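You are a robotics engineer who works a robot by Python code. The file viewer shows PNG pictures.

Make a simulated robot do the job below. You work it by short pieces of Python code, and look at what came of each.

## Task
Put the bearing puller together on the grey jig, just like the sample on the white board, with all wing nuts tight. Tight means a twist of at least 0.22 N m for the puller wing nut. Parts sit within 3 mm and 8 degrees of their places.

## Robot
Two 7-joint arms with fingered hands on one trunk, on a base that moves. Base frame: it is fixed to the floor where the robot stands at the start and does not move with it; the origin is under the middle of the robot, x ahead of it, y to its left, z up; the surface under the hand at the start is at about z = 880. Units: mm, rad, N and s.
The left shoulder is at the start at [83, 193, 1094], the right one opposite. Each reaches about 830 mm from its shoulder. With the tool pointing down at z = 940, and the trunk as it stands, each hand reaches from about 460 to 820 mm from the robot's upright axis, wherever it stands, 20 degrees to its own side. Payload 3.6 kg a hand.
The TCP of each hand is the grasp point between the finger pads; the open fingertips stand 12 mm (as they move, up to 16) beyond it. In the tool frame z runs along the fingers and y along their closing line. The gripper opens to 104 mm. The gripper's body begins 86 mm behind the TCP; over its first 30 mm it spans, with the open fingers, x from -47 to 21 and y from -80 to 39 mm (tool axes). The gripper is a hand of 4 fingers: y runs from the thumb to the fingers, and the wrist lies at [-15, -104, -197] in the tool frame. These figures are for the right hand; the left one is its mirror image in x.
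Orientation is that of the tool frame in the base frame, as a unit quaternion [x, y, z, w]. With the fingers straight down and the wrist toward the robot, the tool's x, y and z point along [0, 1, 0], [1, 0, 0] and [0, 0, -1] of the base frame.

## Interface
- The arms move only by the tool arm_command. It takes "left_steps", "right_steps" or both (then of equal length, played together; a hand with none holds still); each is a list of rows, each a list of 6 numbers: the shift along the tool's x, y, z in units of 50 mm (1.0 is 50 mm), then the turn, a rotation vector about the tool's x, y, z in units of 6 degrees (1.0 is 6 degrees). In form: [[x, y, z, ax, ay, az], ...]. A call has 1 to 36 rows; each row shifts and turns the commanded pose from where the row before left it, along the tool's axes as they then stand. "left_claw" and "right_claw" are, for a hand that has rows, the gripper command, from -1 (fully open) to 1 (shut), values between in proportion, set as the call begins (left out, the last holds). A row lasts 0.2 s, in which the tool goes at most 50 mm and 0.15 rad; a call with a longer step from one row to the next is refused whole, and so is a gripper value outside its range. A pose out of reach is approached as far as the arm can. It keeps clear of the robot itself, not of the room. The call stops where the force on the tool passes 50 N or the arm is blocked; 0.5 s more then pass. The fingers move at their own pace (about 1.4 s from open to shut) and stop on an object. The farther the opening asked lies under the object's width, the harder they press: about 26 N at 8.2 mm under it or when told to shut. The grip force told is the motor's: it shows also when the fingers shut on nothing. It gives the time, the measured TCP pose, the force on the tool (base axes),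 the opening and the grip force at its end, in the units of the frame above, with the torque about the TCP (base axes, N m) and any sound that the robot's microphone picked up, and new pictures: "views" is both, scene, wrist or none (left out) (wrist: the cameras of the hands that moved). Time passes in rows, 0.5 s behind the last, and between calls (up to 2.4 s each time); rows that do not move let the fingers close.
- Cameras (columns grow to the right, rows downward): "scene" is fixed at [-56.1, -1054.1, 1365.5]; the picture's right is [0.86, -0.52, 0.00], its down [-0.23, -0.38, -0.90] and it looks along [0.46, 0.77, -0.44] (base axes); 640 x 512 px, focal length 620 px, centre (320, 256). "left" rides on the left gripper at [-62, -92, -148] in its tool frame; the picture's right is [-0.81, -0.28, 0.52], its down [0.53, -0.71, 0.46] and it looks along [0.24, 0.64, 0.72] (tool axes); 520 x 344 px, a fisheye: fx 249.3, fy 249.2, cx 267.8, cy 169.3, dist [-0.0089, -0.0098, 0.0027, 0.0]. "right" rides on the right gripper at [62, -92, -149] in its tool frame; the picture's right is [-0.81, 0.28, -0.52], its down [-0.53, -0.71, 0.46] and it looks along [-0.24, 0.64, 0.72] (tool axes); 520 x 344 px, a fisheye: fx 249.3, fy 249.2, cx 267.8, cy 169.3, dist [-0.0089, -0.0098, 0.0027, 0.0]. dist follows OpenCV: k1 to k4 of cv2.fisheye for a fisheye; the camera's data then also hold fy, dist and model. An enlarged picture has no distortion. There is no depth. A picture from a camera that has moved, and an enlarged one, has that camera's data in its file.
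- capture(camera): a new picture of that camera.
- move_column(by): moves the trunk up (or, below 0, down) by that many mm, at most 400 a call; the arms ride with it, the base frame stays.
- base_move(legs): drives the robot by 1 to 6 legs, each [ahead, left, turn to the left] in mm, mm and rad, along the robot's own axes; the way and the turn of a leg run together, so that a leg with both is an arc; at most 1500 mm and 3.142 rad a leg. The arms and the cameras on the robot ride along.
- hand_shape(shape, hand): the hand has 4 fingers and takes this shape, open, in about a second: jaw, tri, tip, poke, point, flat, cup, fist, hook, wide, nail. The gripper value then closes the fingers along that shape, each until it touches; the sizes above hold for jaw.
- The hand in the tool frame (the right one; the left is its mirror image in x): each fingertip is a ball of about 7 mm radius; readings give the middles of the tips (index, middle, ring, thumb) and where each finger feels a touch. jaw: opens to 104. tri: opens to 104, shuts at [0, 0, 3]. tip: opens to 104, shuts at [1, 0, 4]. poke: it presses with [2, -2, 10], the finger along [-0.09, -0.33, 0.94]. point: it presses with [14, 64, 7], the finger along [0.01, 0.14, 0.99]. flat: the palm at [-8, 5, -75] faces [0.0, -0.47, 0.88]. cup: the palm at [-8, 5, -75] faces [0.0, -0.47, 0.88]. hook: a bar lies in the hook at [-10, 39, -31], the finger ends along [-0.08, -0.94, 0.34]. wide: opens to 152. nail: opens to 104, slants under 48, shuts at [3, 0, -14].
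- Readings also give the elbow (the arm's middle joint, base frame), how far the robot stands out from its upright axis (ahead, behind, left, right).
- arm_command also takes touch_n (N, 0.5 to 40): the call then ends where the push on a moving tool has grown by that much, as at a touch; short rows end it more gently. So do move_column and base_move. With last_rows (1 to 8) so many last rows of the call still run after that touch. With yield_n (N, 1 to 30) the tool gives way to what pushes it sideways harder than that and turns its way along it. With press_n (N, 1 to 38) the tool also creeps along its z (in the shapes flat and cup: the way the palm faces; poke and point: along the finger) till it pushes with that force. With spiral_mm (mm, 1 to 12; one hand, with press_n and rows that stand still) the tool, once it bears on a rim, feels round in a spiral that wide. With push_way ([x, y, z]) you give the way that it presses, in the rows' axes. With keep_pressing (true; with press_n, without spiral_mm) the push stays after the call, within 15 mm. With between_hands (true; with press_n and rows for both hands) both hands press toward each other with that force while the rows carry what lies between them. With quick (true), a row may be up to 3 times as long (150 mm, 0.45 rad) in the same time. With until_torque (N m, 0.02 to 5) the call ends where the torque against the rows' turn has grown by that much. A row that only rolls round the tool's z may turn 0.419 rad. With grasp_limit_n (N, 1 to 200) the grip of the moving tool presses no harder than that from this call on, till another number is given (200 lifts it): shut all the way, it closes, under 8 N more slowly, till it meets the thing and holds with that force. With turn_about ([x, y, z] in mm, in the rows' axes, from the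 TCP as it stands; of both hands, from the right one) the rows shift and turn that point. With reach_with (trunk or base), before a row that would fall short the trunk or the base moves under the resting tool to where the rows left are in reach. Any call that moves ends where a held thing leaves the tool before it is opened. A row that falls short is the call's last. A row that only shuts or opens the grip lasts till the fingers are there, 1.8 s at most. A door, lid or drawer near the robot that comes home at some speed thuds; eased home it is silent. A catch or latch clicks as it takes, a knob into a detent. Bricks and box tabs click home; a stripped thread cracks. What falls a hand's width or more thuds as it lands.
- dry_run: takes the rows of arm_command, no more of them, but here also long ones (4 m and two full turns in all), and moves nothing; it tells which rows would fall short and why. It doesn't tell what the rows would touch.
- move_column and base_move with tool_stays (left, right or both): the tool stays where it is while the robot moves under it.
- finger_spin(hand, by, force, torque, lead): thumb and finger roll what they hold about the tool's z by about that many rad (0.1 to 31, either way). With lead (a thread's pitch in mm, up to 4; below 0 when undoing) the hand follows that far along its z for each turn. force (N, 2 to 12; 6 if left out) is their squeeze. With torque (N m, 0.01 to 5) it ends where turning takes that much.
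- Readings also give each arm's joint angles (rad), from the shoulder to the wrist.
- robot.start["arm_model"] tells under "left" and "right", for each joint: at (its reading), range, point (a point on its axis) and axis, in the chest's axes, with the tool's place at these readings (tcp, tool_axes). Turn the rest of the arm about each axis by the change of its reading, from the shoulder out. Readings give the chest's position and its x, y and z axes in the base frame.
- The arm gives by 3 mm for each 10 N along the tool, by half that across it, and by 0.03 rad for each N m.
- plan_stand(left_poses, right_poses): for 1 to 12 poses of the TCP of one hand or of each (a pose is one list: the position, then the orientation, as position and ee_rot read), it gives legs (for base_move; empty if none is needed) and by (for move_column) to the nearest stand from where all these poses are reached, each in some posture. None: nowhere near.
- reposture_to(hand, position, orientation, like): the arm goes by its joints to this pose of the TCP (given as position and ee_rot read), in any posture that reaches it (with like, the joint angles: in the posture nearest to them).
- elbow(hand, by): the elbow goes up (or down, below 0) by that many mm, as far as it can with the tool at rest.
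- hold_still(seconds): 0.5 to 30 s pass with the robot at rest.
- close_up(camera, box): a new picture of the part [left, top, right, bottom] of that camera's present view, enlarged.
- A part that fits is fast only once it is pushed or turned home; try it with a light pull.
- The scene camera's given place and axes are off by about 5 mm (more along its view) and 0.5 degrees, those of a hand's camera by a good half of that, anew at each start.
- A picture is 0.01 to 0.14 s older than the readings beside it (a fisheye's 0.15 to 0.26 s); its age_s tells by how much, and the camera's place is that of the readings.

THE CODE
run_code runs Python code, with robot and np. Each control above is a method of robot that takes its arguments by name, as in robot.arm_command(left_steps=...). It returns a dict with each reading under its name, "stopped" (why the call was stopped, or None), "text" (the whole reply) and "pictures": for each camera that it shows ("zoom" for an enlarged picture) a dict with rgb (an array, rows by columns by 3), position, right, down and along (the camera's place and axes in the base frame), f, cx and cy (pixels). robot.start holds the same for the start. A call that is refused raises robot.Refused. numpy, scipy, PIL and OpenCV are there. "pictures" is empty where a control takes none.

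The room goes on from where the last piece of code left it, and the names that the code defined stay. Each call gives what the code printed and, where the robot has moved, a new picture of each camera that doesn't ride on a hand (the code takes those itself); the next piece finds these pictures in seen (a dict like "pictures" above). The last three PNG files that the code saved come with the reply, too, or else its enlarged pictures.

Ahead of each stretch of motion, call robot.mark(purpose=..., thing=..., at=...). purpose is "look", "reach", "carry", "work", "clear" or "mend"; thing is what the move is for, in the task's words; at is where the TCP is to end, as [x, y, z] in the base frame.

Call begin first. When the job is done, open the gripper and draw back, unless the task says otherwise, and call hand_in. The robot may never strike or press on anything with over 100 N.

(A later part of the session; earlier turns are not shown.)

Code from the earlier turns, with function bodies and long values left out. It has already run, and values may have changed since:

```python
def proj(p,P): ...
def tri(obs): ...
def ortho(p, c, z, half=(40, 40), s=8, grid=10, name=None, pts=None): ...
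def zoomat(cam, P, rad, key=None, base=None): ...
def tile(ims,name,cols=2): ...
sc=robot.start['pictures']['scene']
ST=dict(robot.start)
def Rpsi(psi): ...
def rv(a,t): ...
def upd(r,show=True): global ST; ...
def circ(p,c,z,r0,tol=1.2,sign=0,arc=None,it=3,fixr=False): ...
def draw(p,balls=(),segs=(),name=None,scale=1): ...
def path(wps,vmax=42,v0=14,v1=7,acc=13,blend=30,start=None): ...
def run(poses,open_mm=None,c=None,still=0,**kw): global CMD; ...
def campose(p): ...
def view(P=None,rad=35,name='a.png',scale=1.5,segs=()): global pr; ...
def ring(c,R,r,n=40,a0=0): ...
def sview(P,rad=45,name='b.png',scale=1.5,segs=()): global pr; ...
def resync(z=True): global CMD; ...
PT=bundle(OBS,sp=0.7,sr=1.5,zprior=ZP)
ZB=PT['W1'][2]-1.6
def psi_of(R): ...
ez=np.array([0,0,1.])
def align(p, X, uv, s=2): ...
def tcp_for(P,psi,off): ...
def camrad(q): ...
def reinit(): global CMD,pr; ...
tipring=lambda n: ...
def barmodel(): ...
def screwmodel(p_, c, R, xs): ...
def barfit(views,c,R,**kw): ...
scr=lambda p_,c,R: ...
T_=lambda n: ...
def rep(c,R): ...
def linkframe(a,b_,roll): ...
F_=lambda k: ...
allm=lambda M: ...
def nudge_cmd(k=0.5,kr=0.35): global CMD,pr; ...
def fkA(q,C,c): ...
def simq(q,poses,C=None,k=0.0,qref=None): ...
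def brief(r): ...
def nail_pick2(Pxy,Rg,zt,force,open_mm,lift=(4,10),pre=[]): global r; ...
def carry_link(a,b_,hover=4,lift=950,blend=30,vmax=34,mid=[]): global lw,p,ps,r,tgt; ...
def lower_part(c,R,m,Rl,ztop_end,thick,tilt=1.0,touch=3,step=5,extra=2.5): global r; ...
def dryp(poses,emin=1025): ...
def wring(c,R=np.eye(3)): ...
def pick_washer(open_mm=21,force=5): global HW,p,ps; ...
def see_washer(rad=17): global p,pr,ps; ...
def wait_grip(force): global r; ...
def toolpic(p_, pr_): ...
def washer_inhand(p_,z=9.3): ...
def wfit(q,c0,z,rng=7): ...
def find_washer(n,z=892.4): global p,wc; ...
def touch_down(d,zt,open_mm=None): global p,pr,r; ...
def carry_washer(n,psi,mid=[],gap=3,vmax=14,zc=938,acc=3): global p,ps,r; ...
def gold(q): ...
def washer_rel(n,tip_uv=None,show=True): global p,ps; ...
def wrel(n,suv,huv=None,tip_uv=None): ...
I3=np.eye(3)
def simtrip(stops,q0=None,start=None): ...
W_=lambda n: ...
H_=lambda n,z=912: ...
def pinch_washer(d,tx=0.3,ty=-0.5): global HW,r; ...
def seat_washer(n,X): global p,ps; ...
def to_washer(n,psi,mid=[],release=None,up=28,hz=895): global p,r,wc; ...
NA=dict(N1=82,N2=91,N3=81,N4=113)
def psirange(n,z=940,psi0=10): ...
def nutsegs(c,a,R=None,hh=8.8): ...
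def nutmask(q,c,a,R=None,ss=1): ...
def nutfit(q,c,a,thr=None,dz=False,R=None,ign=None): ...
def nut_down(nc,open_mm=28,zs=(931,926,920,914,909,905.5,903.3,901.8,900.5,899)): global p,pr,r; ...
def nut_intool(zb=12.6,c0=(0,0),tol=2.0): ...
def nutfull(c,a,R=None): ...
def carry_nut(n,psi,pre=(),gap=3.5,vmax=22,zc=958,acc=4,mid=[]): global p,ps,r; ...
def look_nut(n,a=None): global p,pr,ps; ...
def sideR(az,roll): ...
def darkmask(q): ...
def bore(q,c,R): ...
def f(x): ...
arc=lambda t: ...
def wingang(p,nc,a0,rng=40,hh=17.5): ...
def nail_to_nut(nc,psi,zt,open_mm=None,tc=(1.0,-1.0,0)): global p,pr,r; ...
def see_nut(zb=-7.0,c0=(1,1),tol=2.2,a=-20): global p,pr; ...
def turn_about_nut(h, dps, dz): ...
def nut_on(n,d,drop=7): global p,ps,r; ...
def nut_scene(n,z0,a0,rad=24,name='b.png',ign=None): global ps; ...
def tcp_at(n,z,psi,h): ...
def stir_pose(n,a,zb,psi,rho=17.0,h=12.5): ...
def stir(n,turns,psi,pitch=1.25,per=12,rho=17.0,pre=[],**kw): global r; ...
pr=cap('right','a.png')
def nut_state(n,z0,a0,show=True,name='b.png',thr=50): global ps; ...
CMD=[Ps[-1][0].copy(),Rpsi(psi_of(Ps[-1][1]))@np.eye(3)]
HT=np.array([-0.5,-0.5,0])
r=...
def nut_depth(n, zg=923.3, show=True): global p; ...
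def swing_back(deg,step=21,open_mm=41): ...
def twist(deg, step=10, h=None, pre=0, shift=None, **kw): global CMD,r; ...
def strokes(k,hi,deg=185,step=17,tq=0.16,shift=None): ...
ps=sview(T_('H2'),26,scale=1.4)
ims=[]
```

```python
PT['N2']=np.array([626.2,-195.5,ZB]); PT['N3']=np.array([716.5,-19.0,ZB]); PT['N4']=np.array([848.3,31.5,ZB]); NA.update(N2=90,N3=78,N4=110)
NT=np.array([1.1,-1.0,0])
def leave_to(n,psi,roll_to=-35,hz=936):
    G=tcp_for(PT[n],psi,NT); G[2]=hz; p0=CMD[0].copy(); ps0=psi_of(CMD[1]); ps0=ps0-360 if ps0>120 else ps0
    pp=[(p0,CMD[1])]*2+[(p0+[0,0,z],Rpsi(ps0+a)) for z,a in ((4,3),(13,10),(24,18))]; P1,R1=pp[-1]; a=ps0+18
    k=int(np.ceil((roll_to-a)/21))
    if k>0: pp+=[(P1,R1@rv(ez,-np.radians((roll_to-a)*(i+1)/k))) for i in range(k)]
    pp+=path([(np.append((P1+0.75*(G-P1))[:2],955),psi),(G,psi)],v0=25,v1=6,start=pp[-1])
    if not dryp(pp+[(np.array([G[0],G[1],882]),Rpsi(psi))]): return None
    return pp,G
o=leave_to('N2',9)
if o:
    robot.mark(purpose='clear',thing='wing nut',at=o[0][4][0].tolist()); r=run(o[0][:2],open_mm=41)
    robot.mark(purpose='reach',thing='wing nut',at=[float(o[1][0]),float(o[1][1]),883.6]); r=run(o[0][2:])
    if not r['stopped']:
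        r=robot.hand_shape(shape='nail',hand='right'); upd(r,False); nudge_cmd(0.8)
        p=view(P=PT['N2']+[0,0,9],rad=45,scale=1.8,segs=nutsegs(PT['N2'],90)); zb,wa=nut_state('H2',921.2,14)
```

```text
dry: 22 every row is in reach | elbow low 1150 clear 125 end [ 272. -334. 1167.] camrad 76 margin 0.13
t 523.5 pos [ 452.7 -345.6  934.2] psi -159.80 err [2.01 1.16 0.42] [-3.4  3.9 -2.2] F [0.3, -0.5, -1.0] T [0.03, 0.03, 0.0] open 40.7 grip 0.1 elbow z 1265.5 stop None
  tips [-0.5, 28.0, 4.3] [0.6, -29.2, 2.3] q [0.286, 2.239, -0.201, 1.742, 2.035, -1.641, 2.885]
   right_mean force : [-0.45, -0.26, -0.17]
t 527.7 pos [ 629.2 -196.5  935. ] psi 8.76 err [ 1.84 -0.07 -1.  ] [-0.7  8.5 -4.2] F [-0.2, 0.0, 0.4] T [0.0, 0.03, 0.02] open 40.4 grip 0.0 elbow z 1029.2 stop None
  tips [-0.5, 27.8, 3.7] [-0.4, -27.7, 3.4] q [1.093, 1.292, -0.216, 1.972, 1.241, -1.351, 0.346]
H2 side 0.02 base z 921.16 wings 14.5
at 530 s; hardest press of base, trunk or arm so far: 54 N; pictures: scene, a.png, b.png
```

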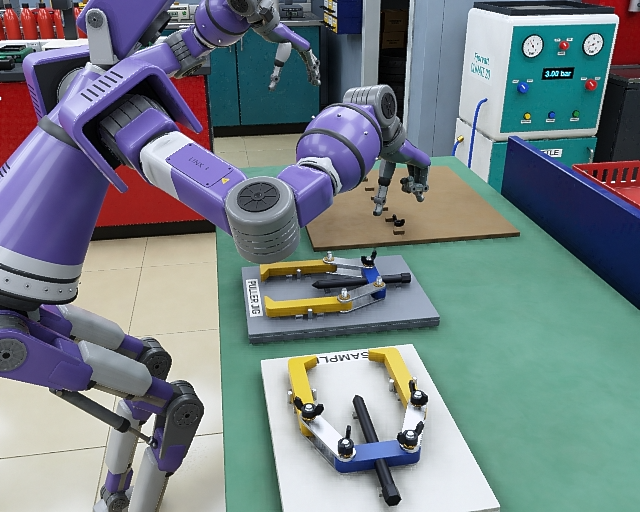

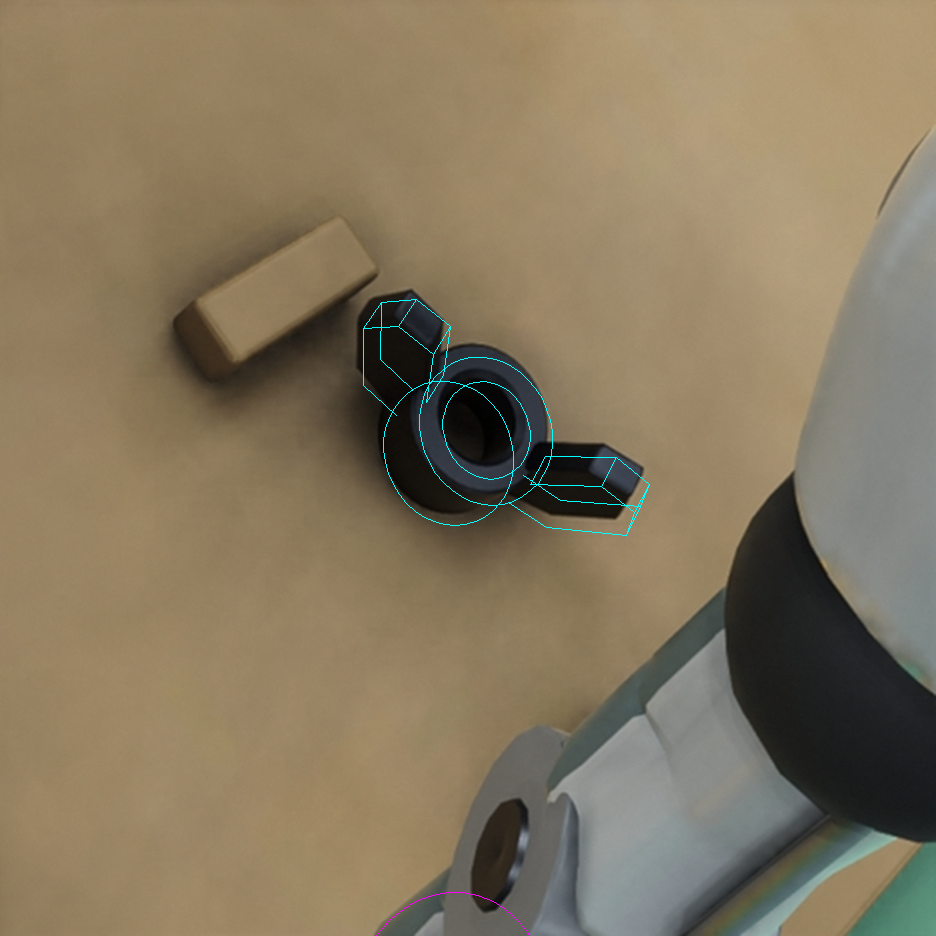

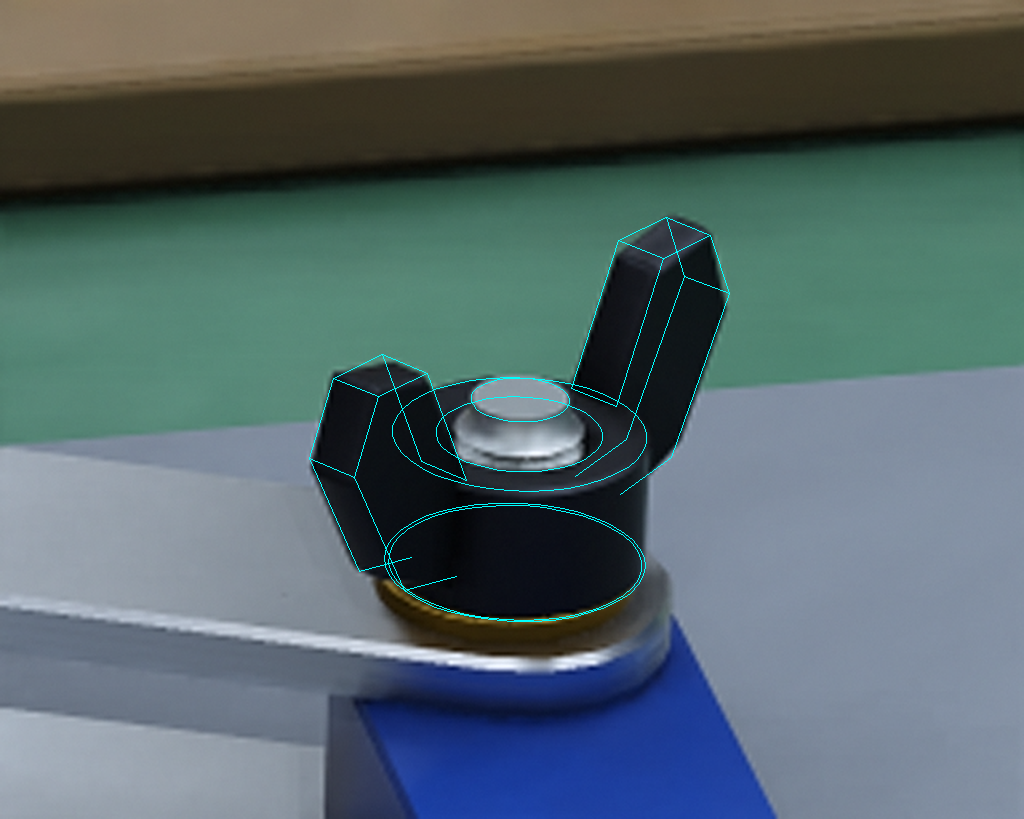

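```python
robot.mark(purpose='reach',thing='wing nut',at=[float(o[1][0]),float(o[1][1]),883.6])
r=robot.elbow(hand='right',by=95); upd(r,False); brief(r); reinit()
p=zoomat('right',PT['N2']+[0,0,9],26,base=pr); nc,na=nutfit(p,PT['N2'],90); c2,e2=circ(p,nc,ZB+8.8,5.15,tol=1.0,fixr=True); nc=np.array([c2[0],c2[1],ZB]); print(nc,na,e2)
draw(p,(),nutsegs(nc,na),name='a.png',scale=1.4);
```

```text
t 532.4 pos [ 629.1 -196.7  935.1] psi 8.76 err [ 0.84 -0.17 -0.17] [-2.6  3.5 -3.3] F [0.8, 0.0, 0.6] T [0.01, 0.02, -0.03] open 94.7 grip 0.1 elbow z 1091.3 stop None
  tips [-0.1, 54.0, 4.1] [-0.5, -60.0, 0.8] q [1.758, 1.473, -1.035, 1.974, 1.351, -1.127, 0.41]
reinit [ 629.1 -196.7  935.1] [ 627.77 -196.42  935.07] 8.84747395818233 [-0.   -0.01 -1.  ]
[ 627.05 -194.2   890.86] 91.66322083978787 0.02051325897056122
at 533 s; hardest press of base, trunk or arm so far: 54 N; pictures: scene, a.png
```

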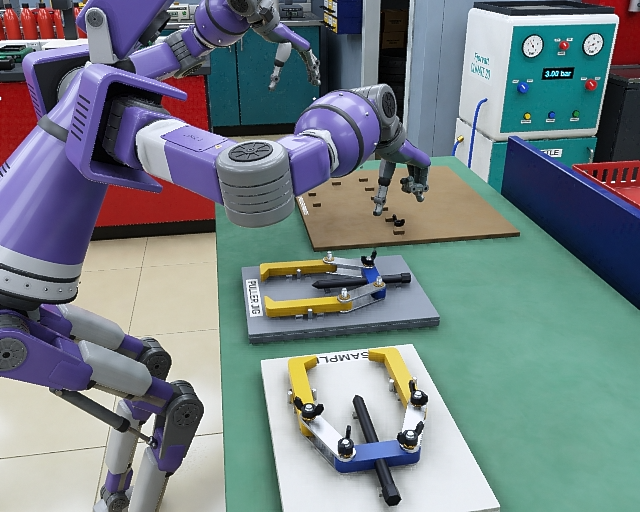

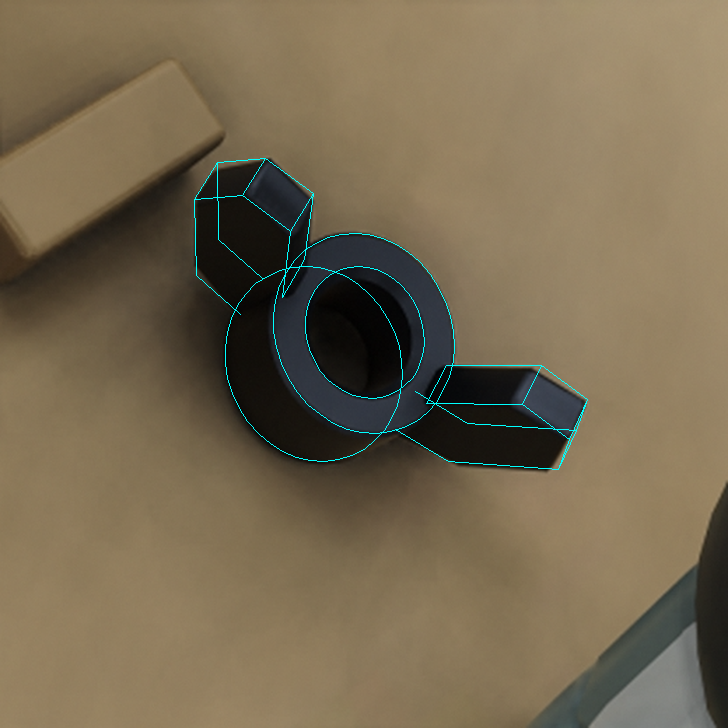

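```python
def nail_to_nut(nc,psi,zt,open_mm=None,tc=(1.1,-1.0,0),a=-10):
    global r,p,pr
    P_,R_=campose(pr); R1=Rpsi(psi); G=CMD[0]+(nc-P_)*[1,1,0]-(R1@np.array(tc))*[1,1,0]; z0=CMD[0][2]; ps0=psi_of(CMD[1]); dps=psi-ps0
    zs=[z0-2,z0-6]+[z for z in (zt+40,zt+34,zt+28,zt+22,zt+16,zt+10,zt+5,zt+2,zt+0.3,zt-1.2,zt-2.5,zt-4) if z<z0-8]
    pp=[]
    for i,z in enumerate(zs):
        f=min(1,(i+1)/3); g=CMD[0]+(G-CMD[0])*min(1,(i+1)/2); pp.append((np.array([g[0],g[1],z]),Rpsi(ps0+dps*f)))
    if not dryp(pp): return None
    r=run(pp,touch_n=1.5,open_mm=open_mm)
    if r['stopped']: resync()
    return see_nut(a=a,c0=(1.1,1.0),tol=2.0)
h=nail_to_nut(nc,11,883.6,open_mm=26); print(h)
```

```text
dry: 14 every row is in reach | elbow low 1081 clear 56 end [ 264. -346. 1082.] camrad 84 margin 0.54
t 538.3 pos [ 630.6 -195.8  883.6] psi 11.03 err [ 1.7  -0.57  4.  ] [2.5 3.1 0.6] F [0.3, 0.1, 1.8] T [-0.05, -0.03, -0.02] open 26.4 grip 0.1 elbow z 1080.6 stop stopped in row 13 (right hand): the force on the tool changed by as much as was asked; the commanded pose now lies on the row's line, as far along as the tool got
  tips [1.5, 19.4, -13.3] [1.7, -21.1, -14.6] q [1.648, 1.48, -1.091, 1.963, 1.297, -0.965, 0.389]
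   right_touch : [[5.9, 15.0, -6.6], None, None, None]
nut in tool 2.46 -2.26 0.28 | 1.62 -2.03 0.24
[ 2.46 -2.26 -7.  ]
at 538 s; hardest press of base, trunk or arm so far: 54 N; pictures: scene, a.png
```

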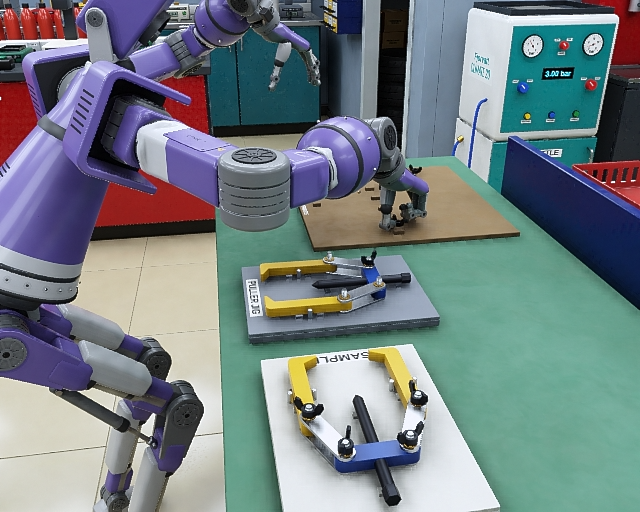

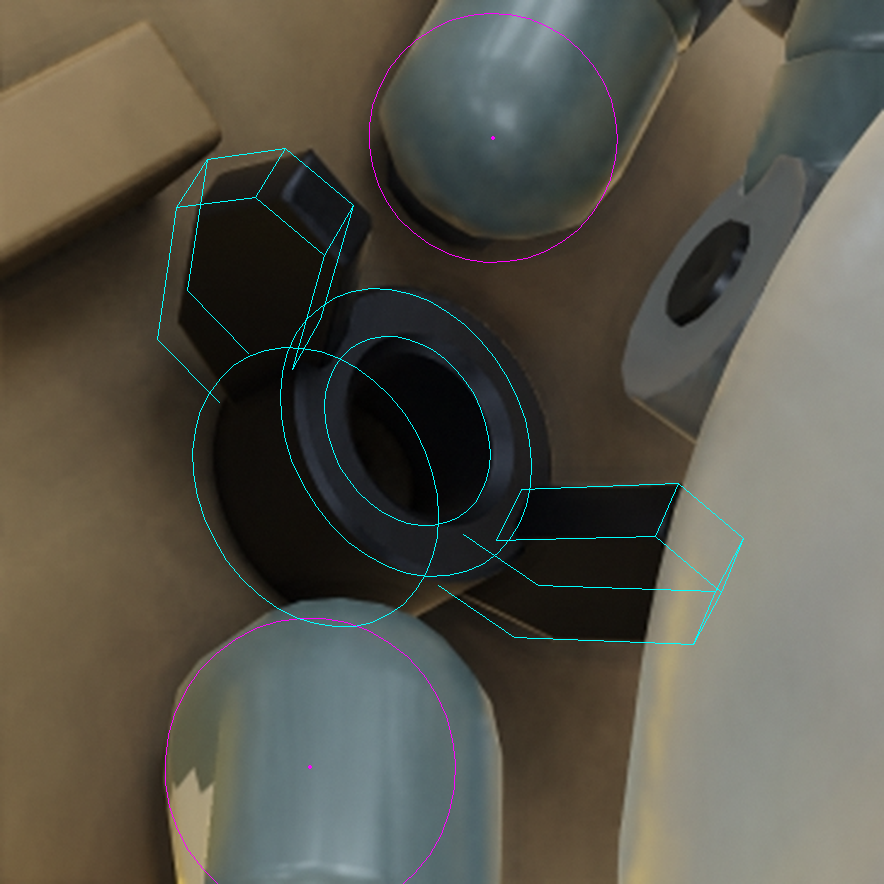

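```python
robot.mark(purpose='reach',thing='wing nut',at=CMD[0].tolist())
wait_grip(3); h=see_nut(a=-12,c0=(1.5,0.5),tol=1.0)
```

```text
t 539.8 pos [ 630.9 -195.6  883.5] psi 11.12 err [ 2.   -0.37 -0.1 ] [2.5 3.1 2.1] F [-0.8, -0.9, 2.5] T [0.05, -0.03, 0.04] open 10.4 grip 3.5 elbow z 1080.6 stop None
  tips [2.2, 10.7, -13.0] [3.0, -15.8, -14.7] q [1.646, 1.478, -1.091, 1.963, 1.297, -0.963, 0.389]
   right_touch : [[3.3, 8.5, -9.8], None, None, [4.1, -9.3, -15.4]]
nut in tool 1.42 -0.57 0.06 | 1.6 -0.81 0.27
at 540 s; hardest press of base, trunk or arm so far: 54 N; pictures: scene, a.png
```

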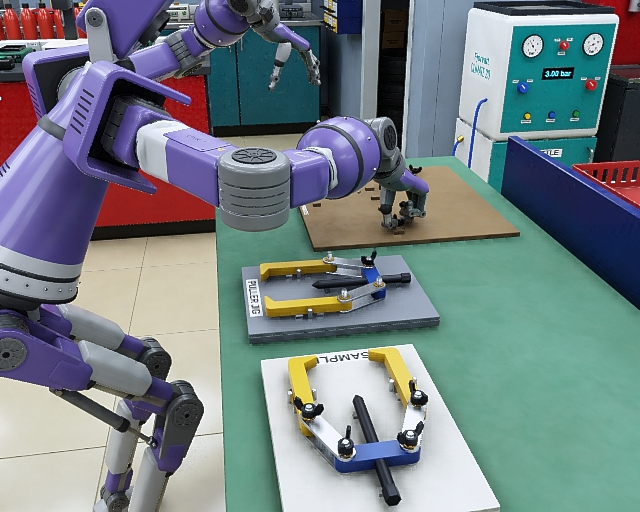

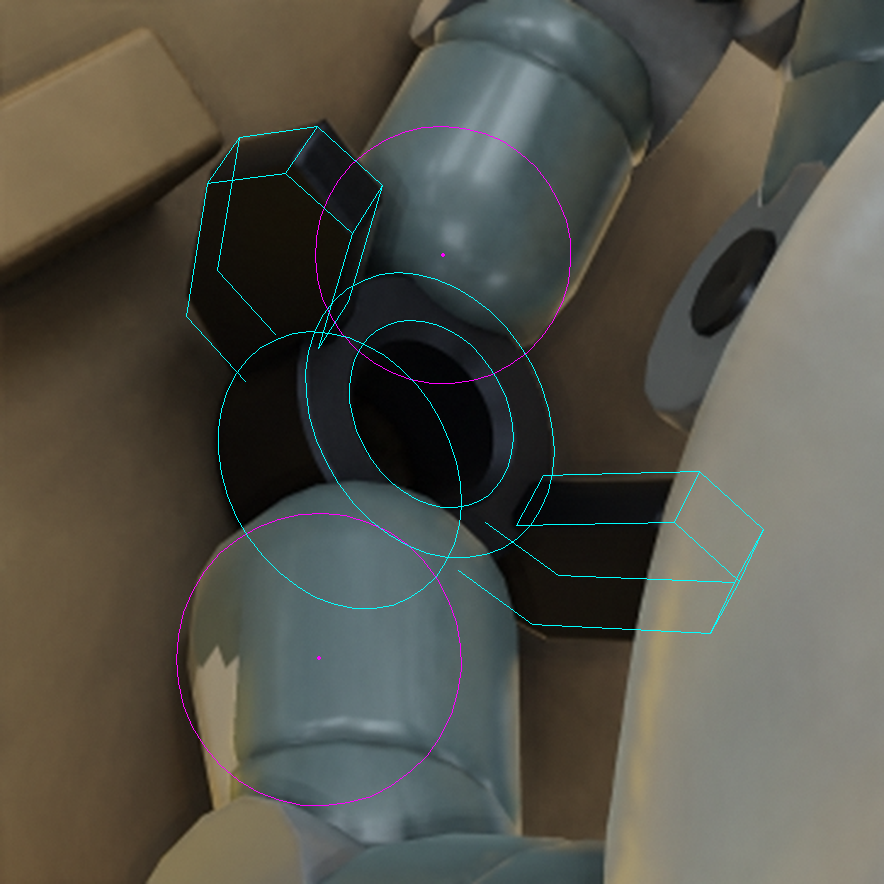

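```python
HN=np.array([1.6,-0.6,-6.8])
ok=carry_nut('H3',36,pre=(2,6,12),zc=946,vmax=24); print(ok)
```

```text
dry: 23 every row is in reach | elbow low 1082 clear 57 end [ 104. -336. 1128.] camrad 70 margin 0.54
t 544.7 pos [ 432.4 -408.5  927.3] psi 35.90 err [ 2.65 -1.17 -1.7 ] [-0.9  2.7 -1.8] F [0.2, 0.5, -0.8] T [0.0, 0.0, 0.0] open 10.2 grip 3.3 elbow z 1131.7 stop None
  tips [2.5, 11.3, -12.6] [3.0, -15.8, -14.7] q [1.868, 2.025, -1.361, 1.55, 2.278, -1.237, -1.168]
   right_mean force : [-0.16, -0.12, -0.08]
   right_touch : [[3.0, 6.0, -12.7], None, None, [3.2, -9.0, -15.4]]
campose [ 430.11 -407.85  927.64]
True
at 545 s; hardest press of base, trunk or arm so far: 54 N; pictures: scene, b.png, a.png
```

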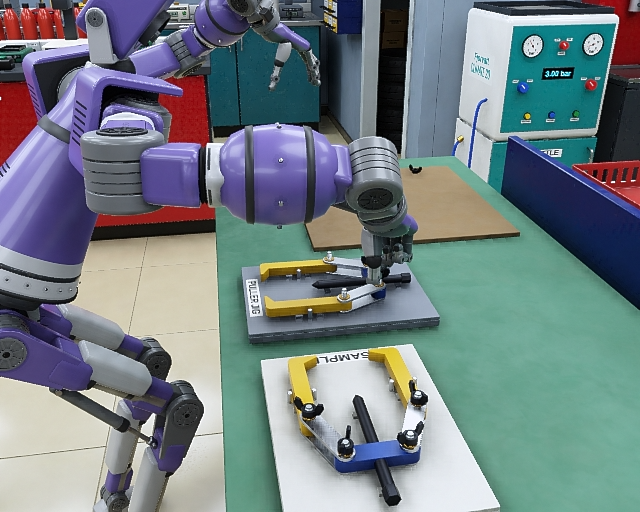

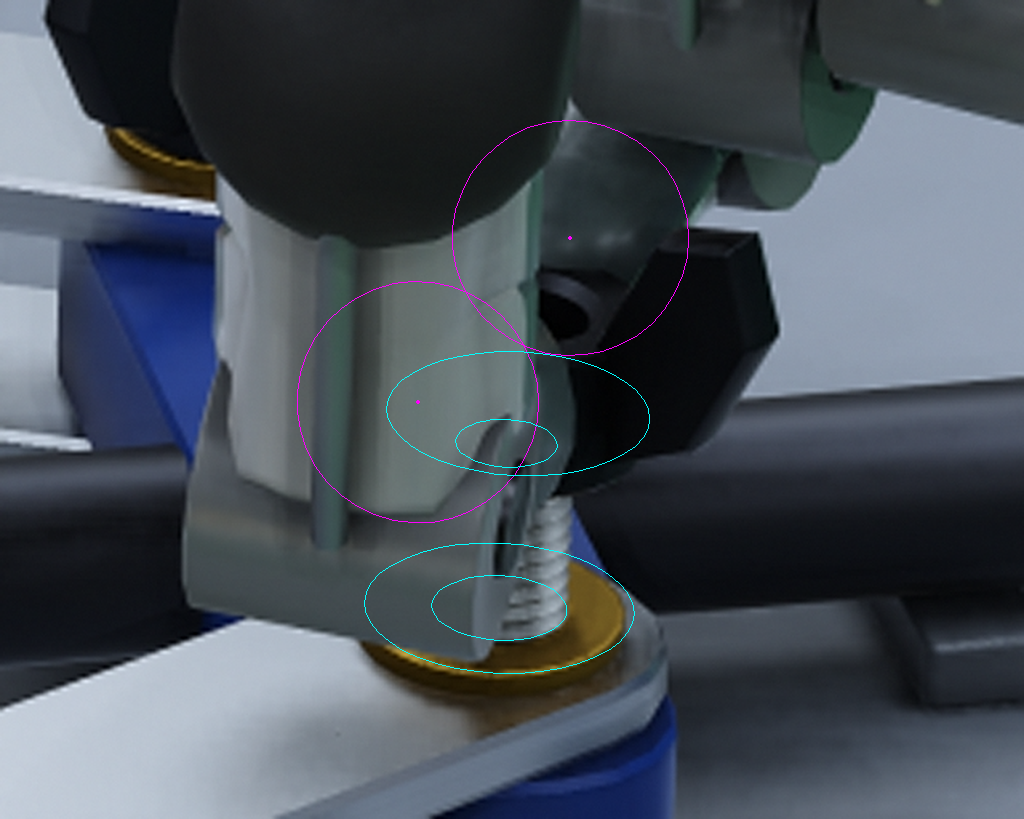

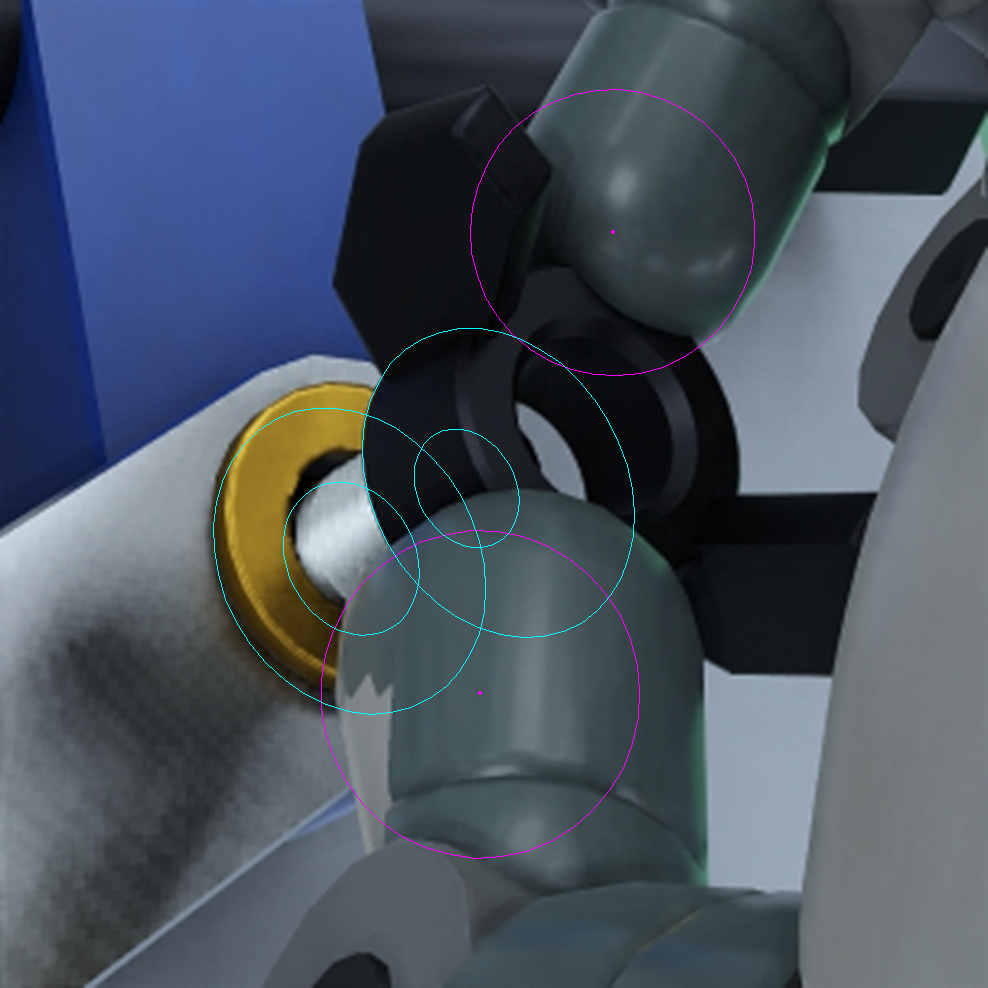

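```python
def nut_rel(n,tip_uv,suv,al,side=-1):
    P_,R_=campose(pr); c=P_+R_@HN; a=psi_of(R_)+90+al; Rn=rv(ez,np.radians(a)); pa,e=align(p,T_(n),tip_uv,1.9)
    Vs=[c+Rn@[side*17.5,t,12.8] for t in (1.8,-1.8)]; us=[proj(ps,V)[0] for V in Vs]; V=Vs[int(np.argmax(us) if side<0 else np.argmin(us))]
    X,res=tri([(pa,*proj(p,V)),(ps,*((np.array(suv)+.5)/1.6-.5))]); c1=c+X-V; print('nut base rel tip',(c1-T_(n)).round(2),np.round(res,2),'align',e)
    draw(ps,(),nutsegs(c1,a)+[tipring(n)],name='b.png',scale=1.6); draw(pa,(),nutsegs(c1,a)+[tipring(n),ring(PT[n]*[1,1,0]+[0,0,921.2],I3,4.0)],name='a.png',scale=1.9); return c1-T_(n)
d=nut_rel('H3',(483,471),(780,332),-12)
```

```text
nut base rel tip [-0.64 -0.78  0.4 ] [0.86 0.86] align [-0.84 -0.32 -0.67]
at 545 s; hardest press of base, trunk or arm so far: 54 N; pictures: b.png, a.png
```

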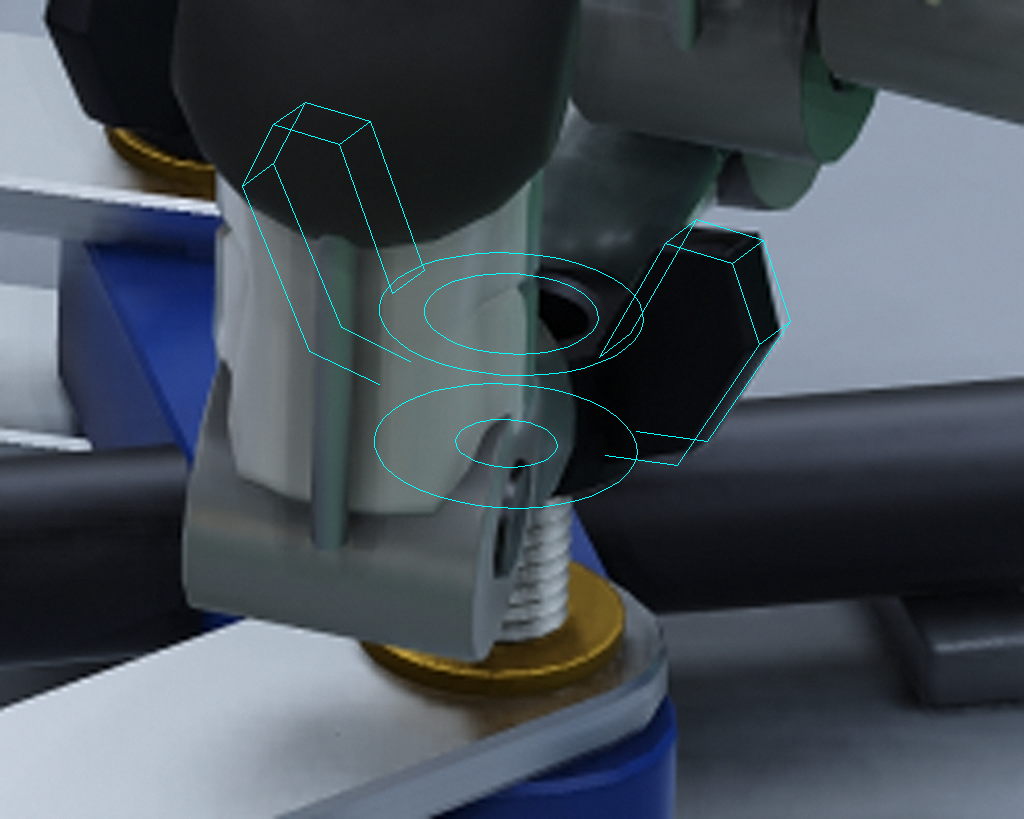

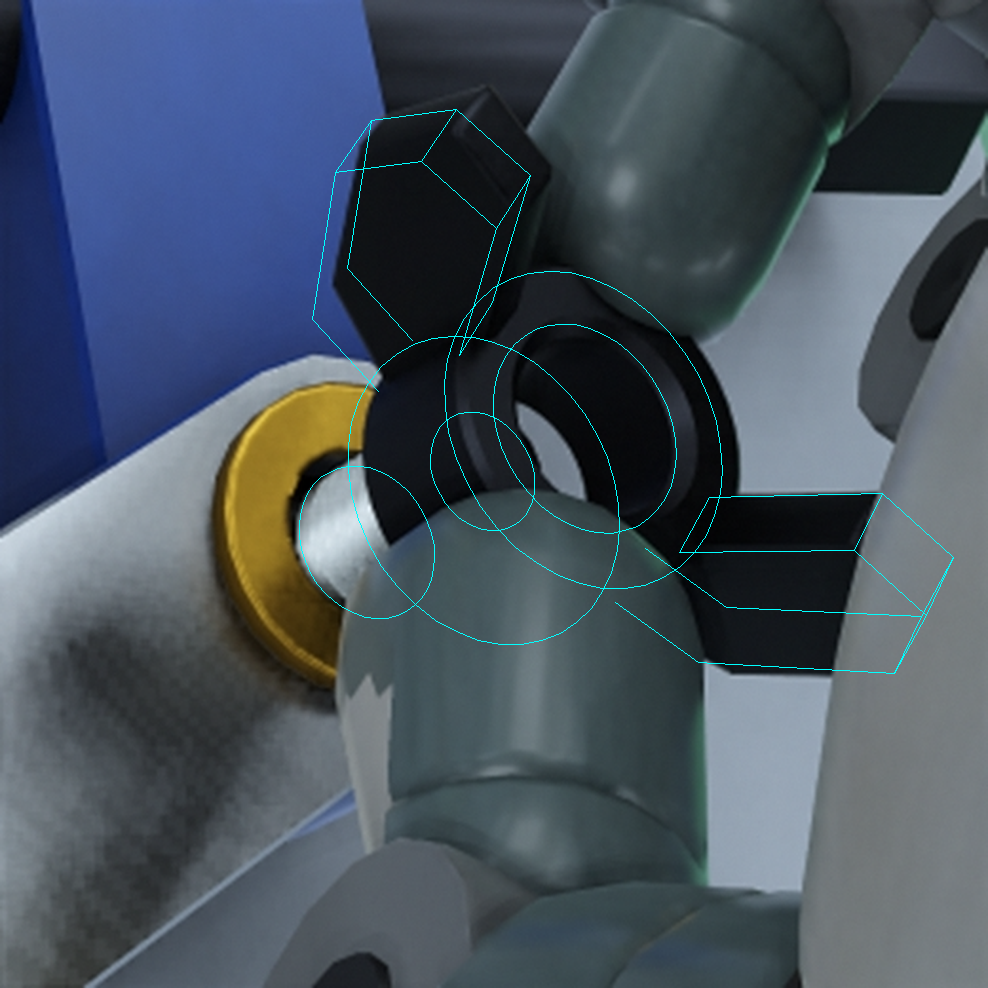

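```python
def nut_on(n,d,drop=11):
    global r,p,ps
    G=CMD[0]+[d[0],d[1],0]; R0=Rpsi(psi_of(CMD[1])); pp=[(G-[0,0,z],R0) for z in [0,0.8,2,3.5,5,6.2]+list(np.arange(7.2,drop+.1,0.9))]
    if not dryp(pp): return
    robot.mark(purpose='carry',thing='wing nut',at=(G-[0,0,8]).tolist())
    r=run(pp,touch_n=1.5)
    if r['stopped']: resync()
    print('went down',G[2]-CMD[0][2]); look_nut(n)
nut_on('H3',(0.4,1.0))
```

```text
dry: 11 every row is in reach | elbow low 1130 clear 155 end [ 104. -336. 1131.] camrad 71 margin 0.54
t 547.2 pos [ 431.  -406.1  919.5] psi 35.90 err [0.85 0.23 1.3 ] [-0.9  2.7 -1.8] F [-0.1, -0.5, 0.6] T [0.0, -0.02, -0.03] open 10.2 grip 2.9 elbow z 1129.3 stop stopped in row 10 (right hand): the force on the tool changed by as much as was asked; the commanded pose now lies on the row's line, as far along as the tool got
  tips [2.5, 11.3, -12.6] [3.0, -15.8, -14.7] q [1.869, 2.025, -1.386, 1.559, 2.279, -1.215, -1.175]
   right_touch : [[1.3, 5.9, -11.0], None, None, [3.5, -8.6, -15.2]]
went down 9.5
campose [ 430.71 -407.2   919.2 ]
at 547 s; hardest press of base, trunk or arm so far: 54 N; pictures: scene, b.png, a.png
```

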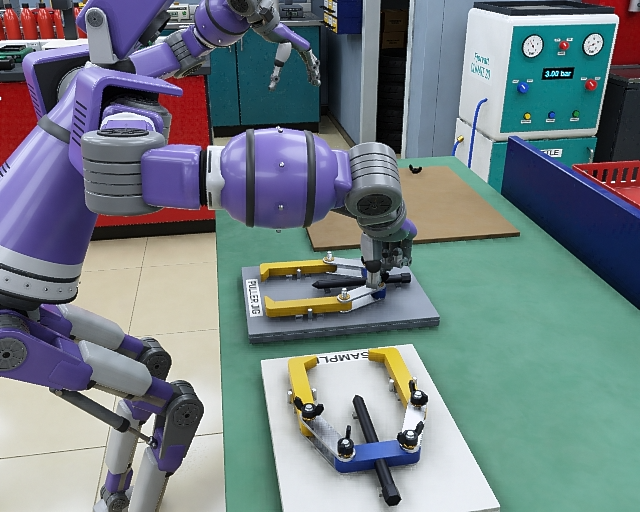

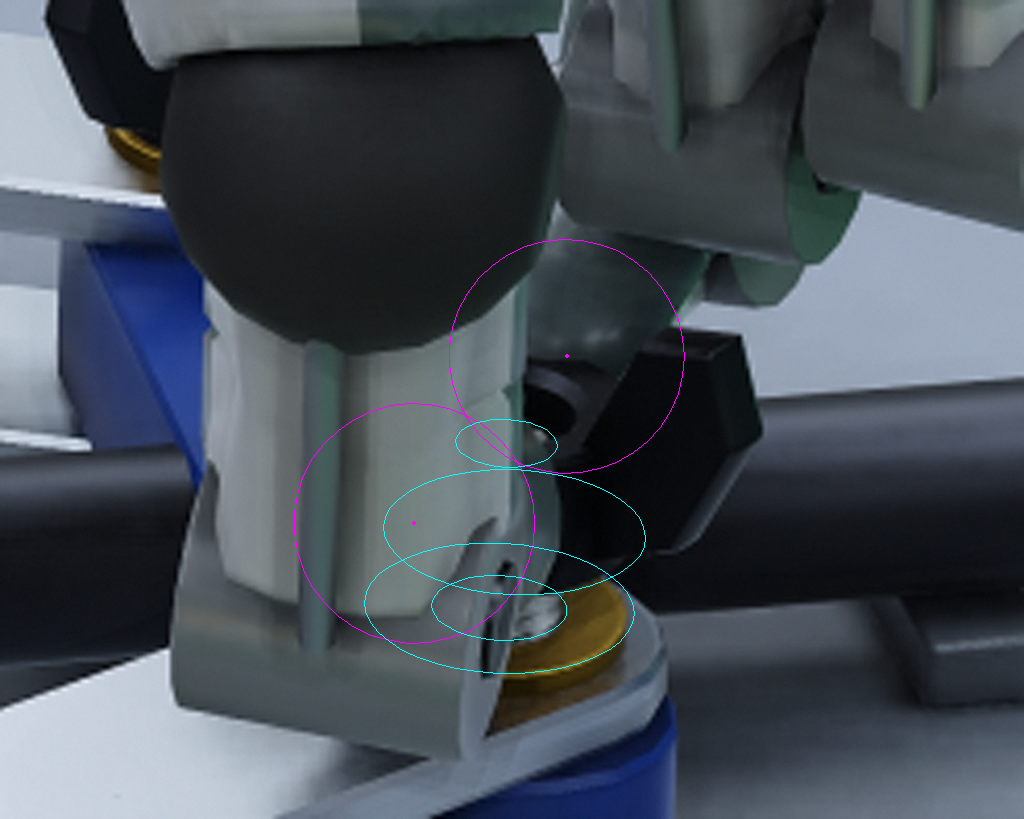

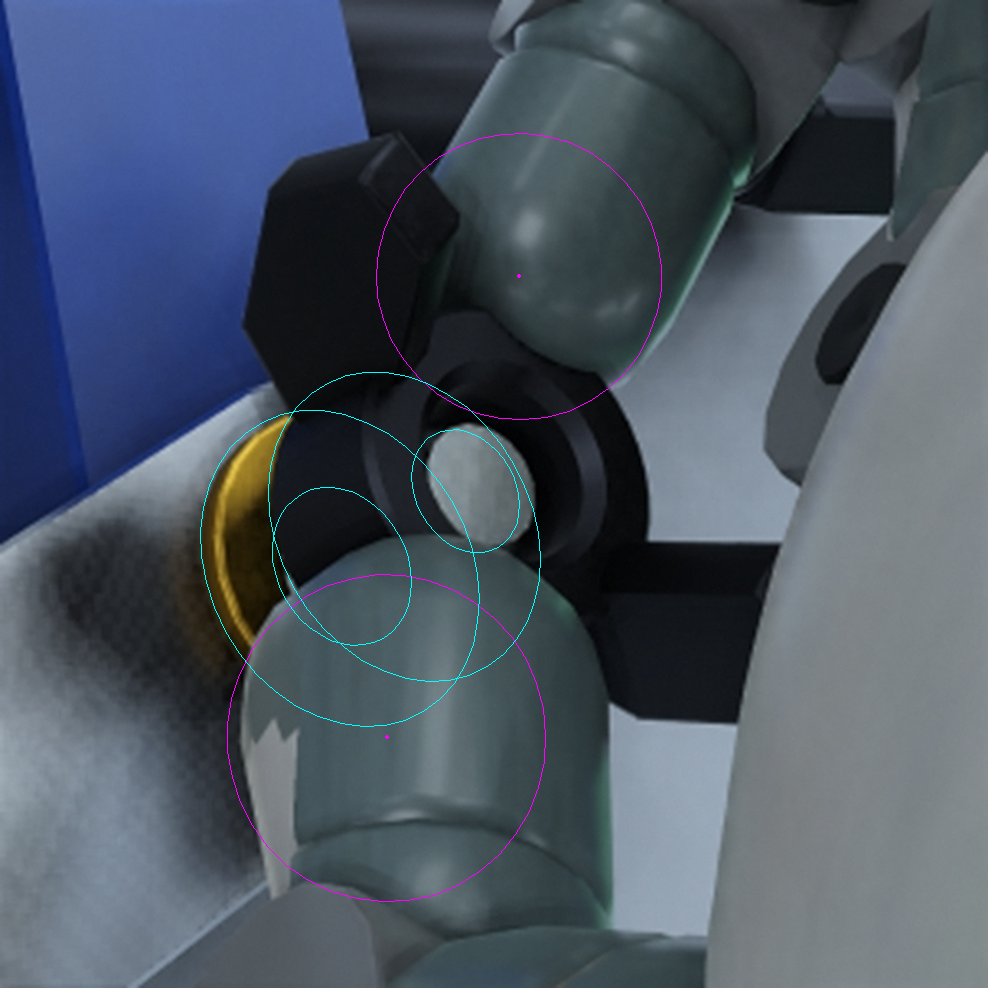

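```python
def start_nut(n,deg,hi):
    global r,p
    robot.mark(purpose='work',thing='wing nut',at=CMD[0].tolist())
    if not twist(deg,step=11,press_n=2,grasp_limit_n=5,right_claw=1,until_torque=0.15): return False
    Hv=tcp_at(n,958,hi,HT); p0=CMD[0].copy(); a=psi_of(CMD[1])
    pp=[(p0+[0,0,z],Rpsi(a)) for z in (0.7,1.5,3,9)]+[(p0+[0,0,z],Rpsi(a+b)) for z,b in ((19,4),(30,12))]+[(Hv,Rpsi(a+20))]; P1,R1=pp[-1]; k=int(np.ceil((hi-a-20)/21))
    w=np.ones(k+1); w[-1]=0.45; w=np.cumsum(w)/w.sum()*(hi-a-20); pp+=[(P1,R1@rv(ez,-np.radians(b))) for b in w]
    if not dryp(pp): return False
    robot.mark(purpose='clear',thing='wing nut',at=Hv.tolist()); r=run(pp,open_mm=26)
    if r['stopped']: return False
    r=robot.hand_shape(shape='tip',hand='right'); upd(r,False); brief(r); nudge_cmd(0.6); return True
ok=start_nut('H3',125,55); print(ok,camrad(ST['right_joint angles']))
if ok: zb,wa=nut_depth('H3',925.9); nut_state('H3',zb,wa)
```

```text
dry: 13 every row is in reach | elbow low 1134 clear 159 end [ 153. -308. 1250.] camrad 21 margin 0.20
t 550.2 pos [ 427.8 -407.9  918.4] psi -88.85 err [ 0.67 -1.88 -1.1 ] [ 0.1 -6.   2.5] F [-0.7, -1.6, 2.6] T [-0.05, 0.01, 0.03] open 10.9 grip 5.2 elbow z 1258.3 stop None
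  tips [3.4, 12.3, -13.6] [2.2, -14.6, -15.2] q [0.993, 2.213, -0.84, 2.15, 1.237, -1.183, 1.997]
   right_touch : [[1.1, 7.7, -8.2], None, None, [2.2, -9.0, -15.0]]
dry: 14 every row is in reach | elbow low 1127 clear 152 end [ 138. -345. 1127.] camrad 47 margin 0.18
t 554.4 pos [ 428.5 -407.1  957.3] psi 54.98 err [ 0.3  -1.41 -0.7 ] [-1.2 -3.8 -0.4] F [0.2, -0.3, -0.1] T [-0.02, -0.02, -0.01] open 26.1 grip 0.1 elbow z 1121.0 stop None
  tips [1.3, 20.7, -13.4] [1.7, -21.7, -15.1] q [1.923, 1.908, -1.267, 1.391, 2.265, -1.566, -1.393]
t 555.3 pos [ 428.7 -407.   957.4] psi 54.72 err [ 0.5  -1.31 -0.6 ] [-2.5 -1.3 -4.8] F [-0.4, -0.5, 0.6] T [0.01, 0.0, -0.04] open 94.0 grip 0.0 elbow z 1121.0 stop None
  tips [-0.2, 58.3, 1.5] [1.3, -57.5, 2.5] q [1.922, 1.906, -1.265, 1.393, 2.262, -1.566, -1.388]
True 46.4276379554035
tip [1.06 0.05 0.  ] 0.02 nut base 925.89 fit 0.02 across -0.01
wings 176.90250284410746
H3 side 18.35 base z 918.79 wings 271.5
at 555 s; hardest press of base, trunk or arm so far: 54 N; pictures: scene, a.png, b.png
```

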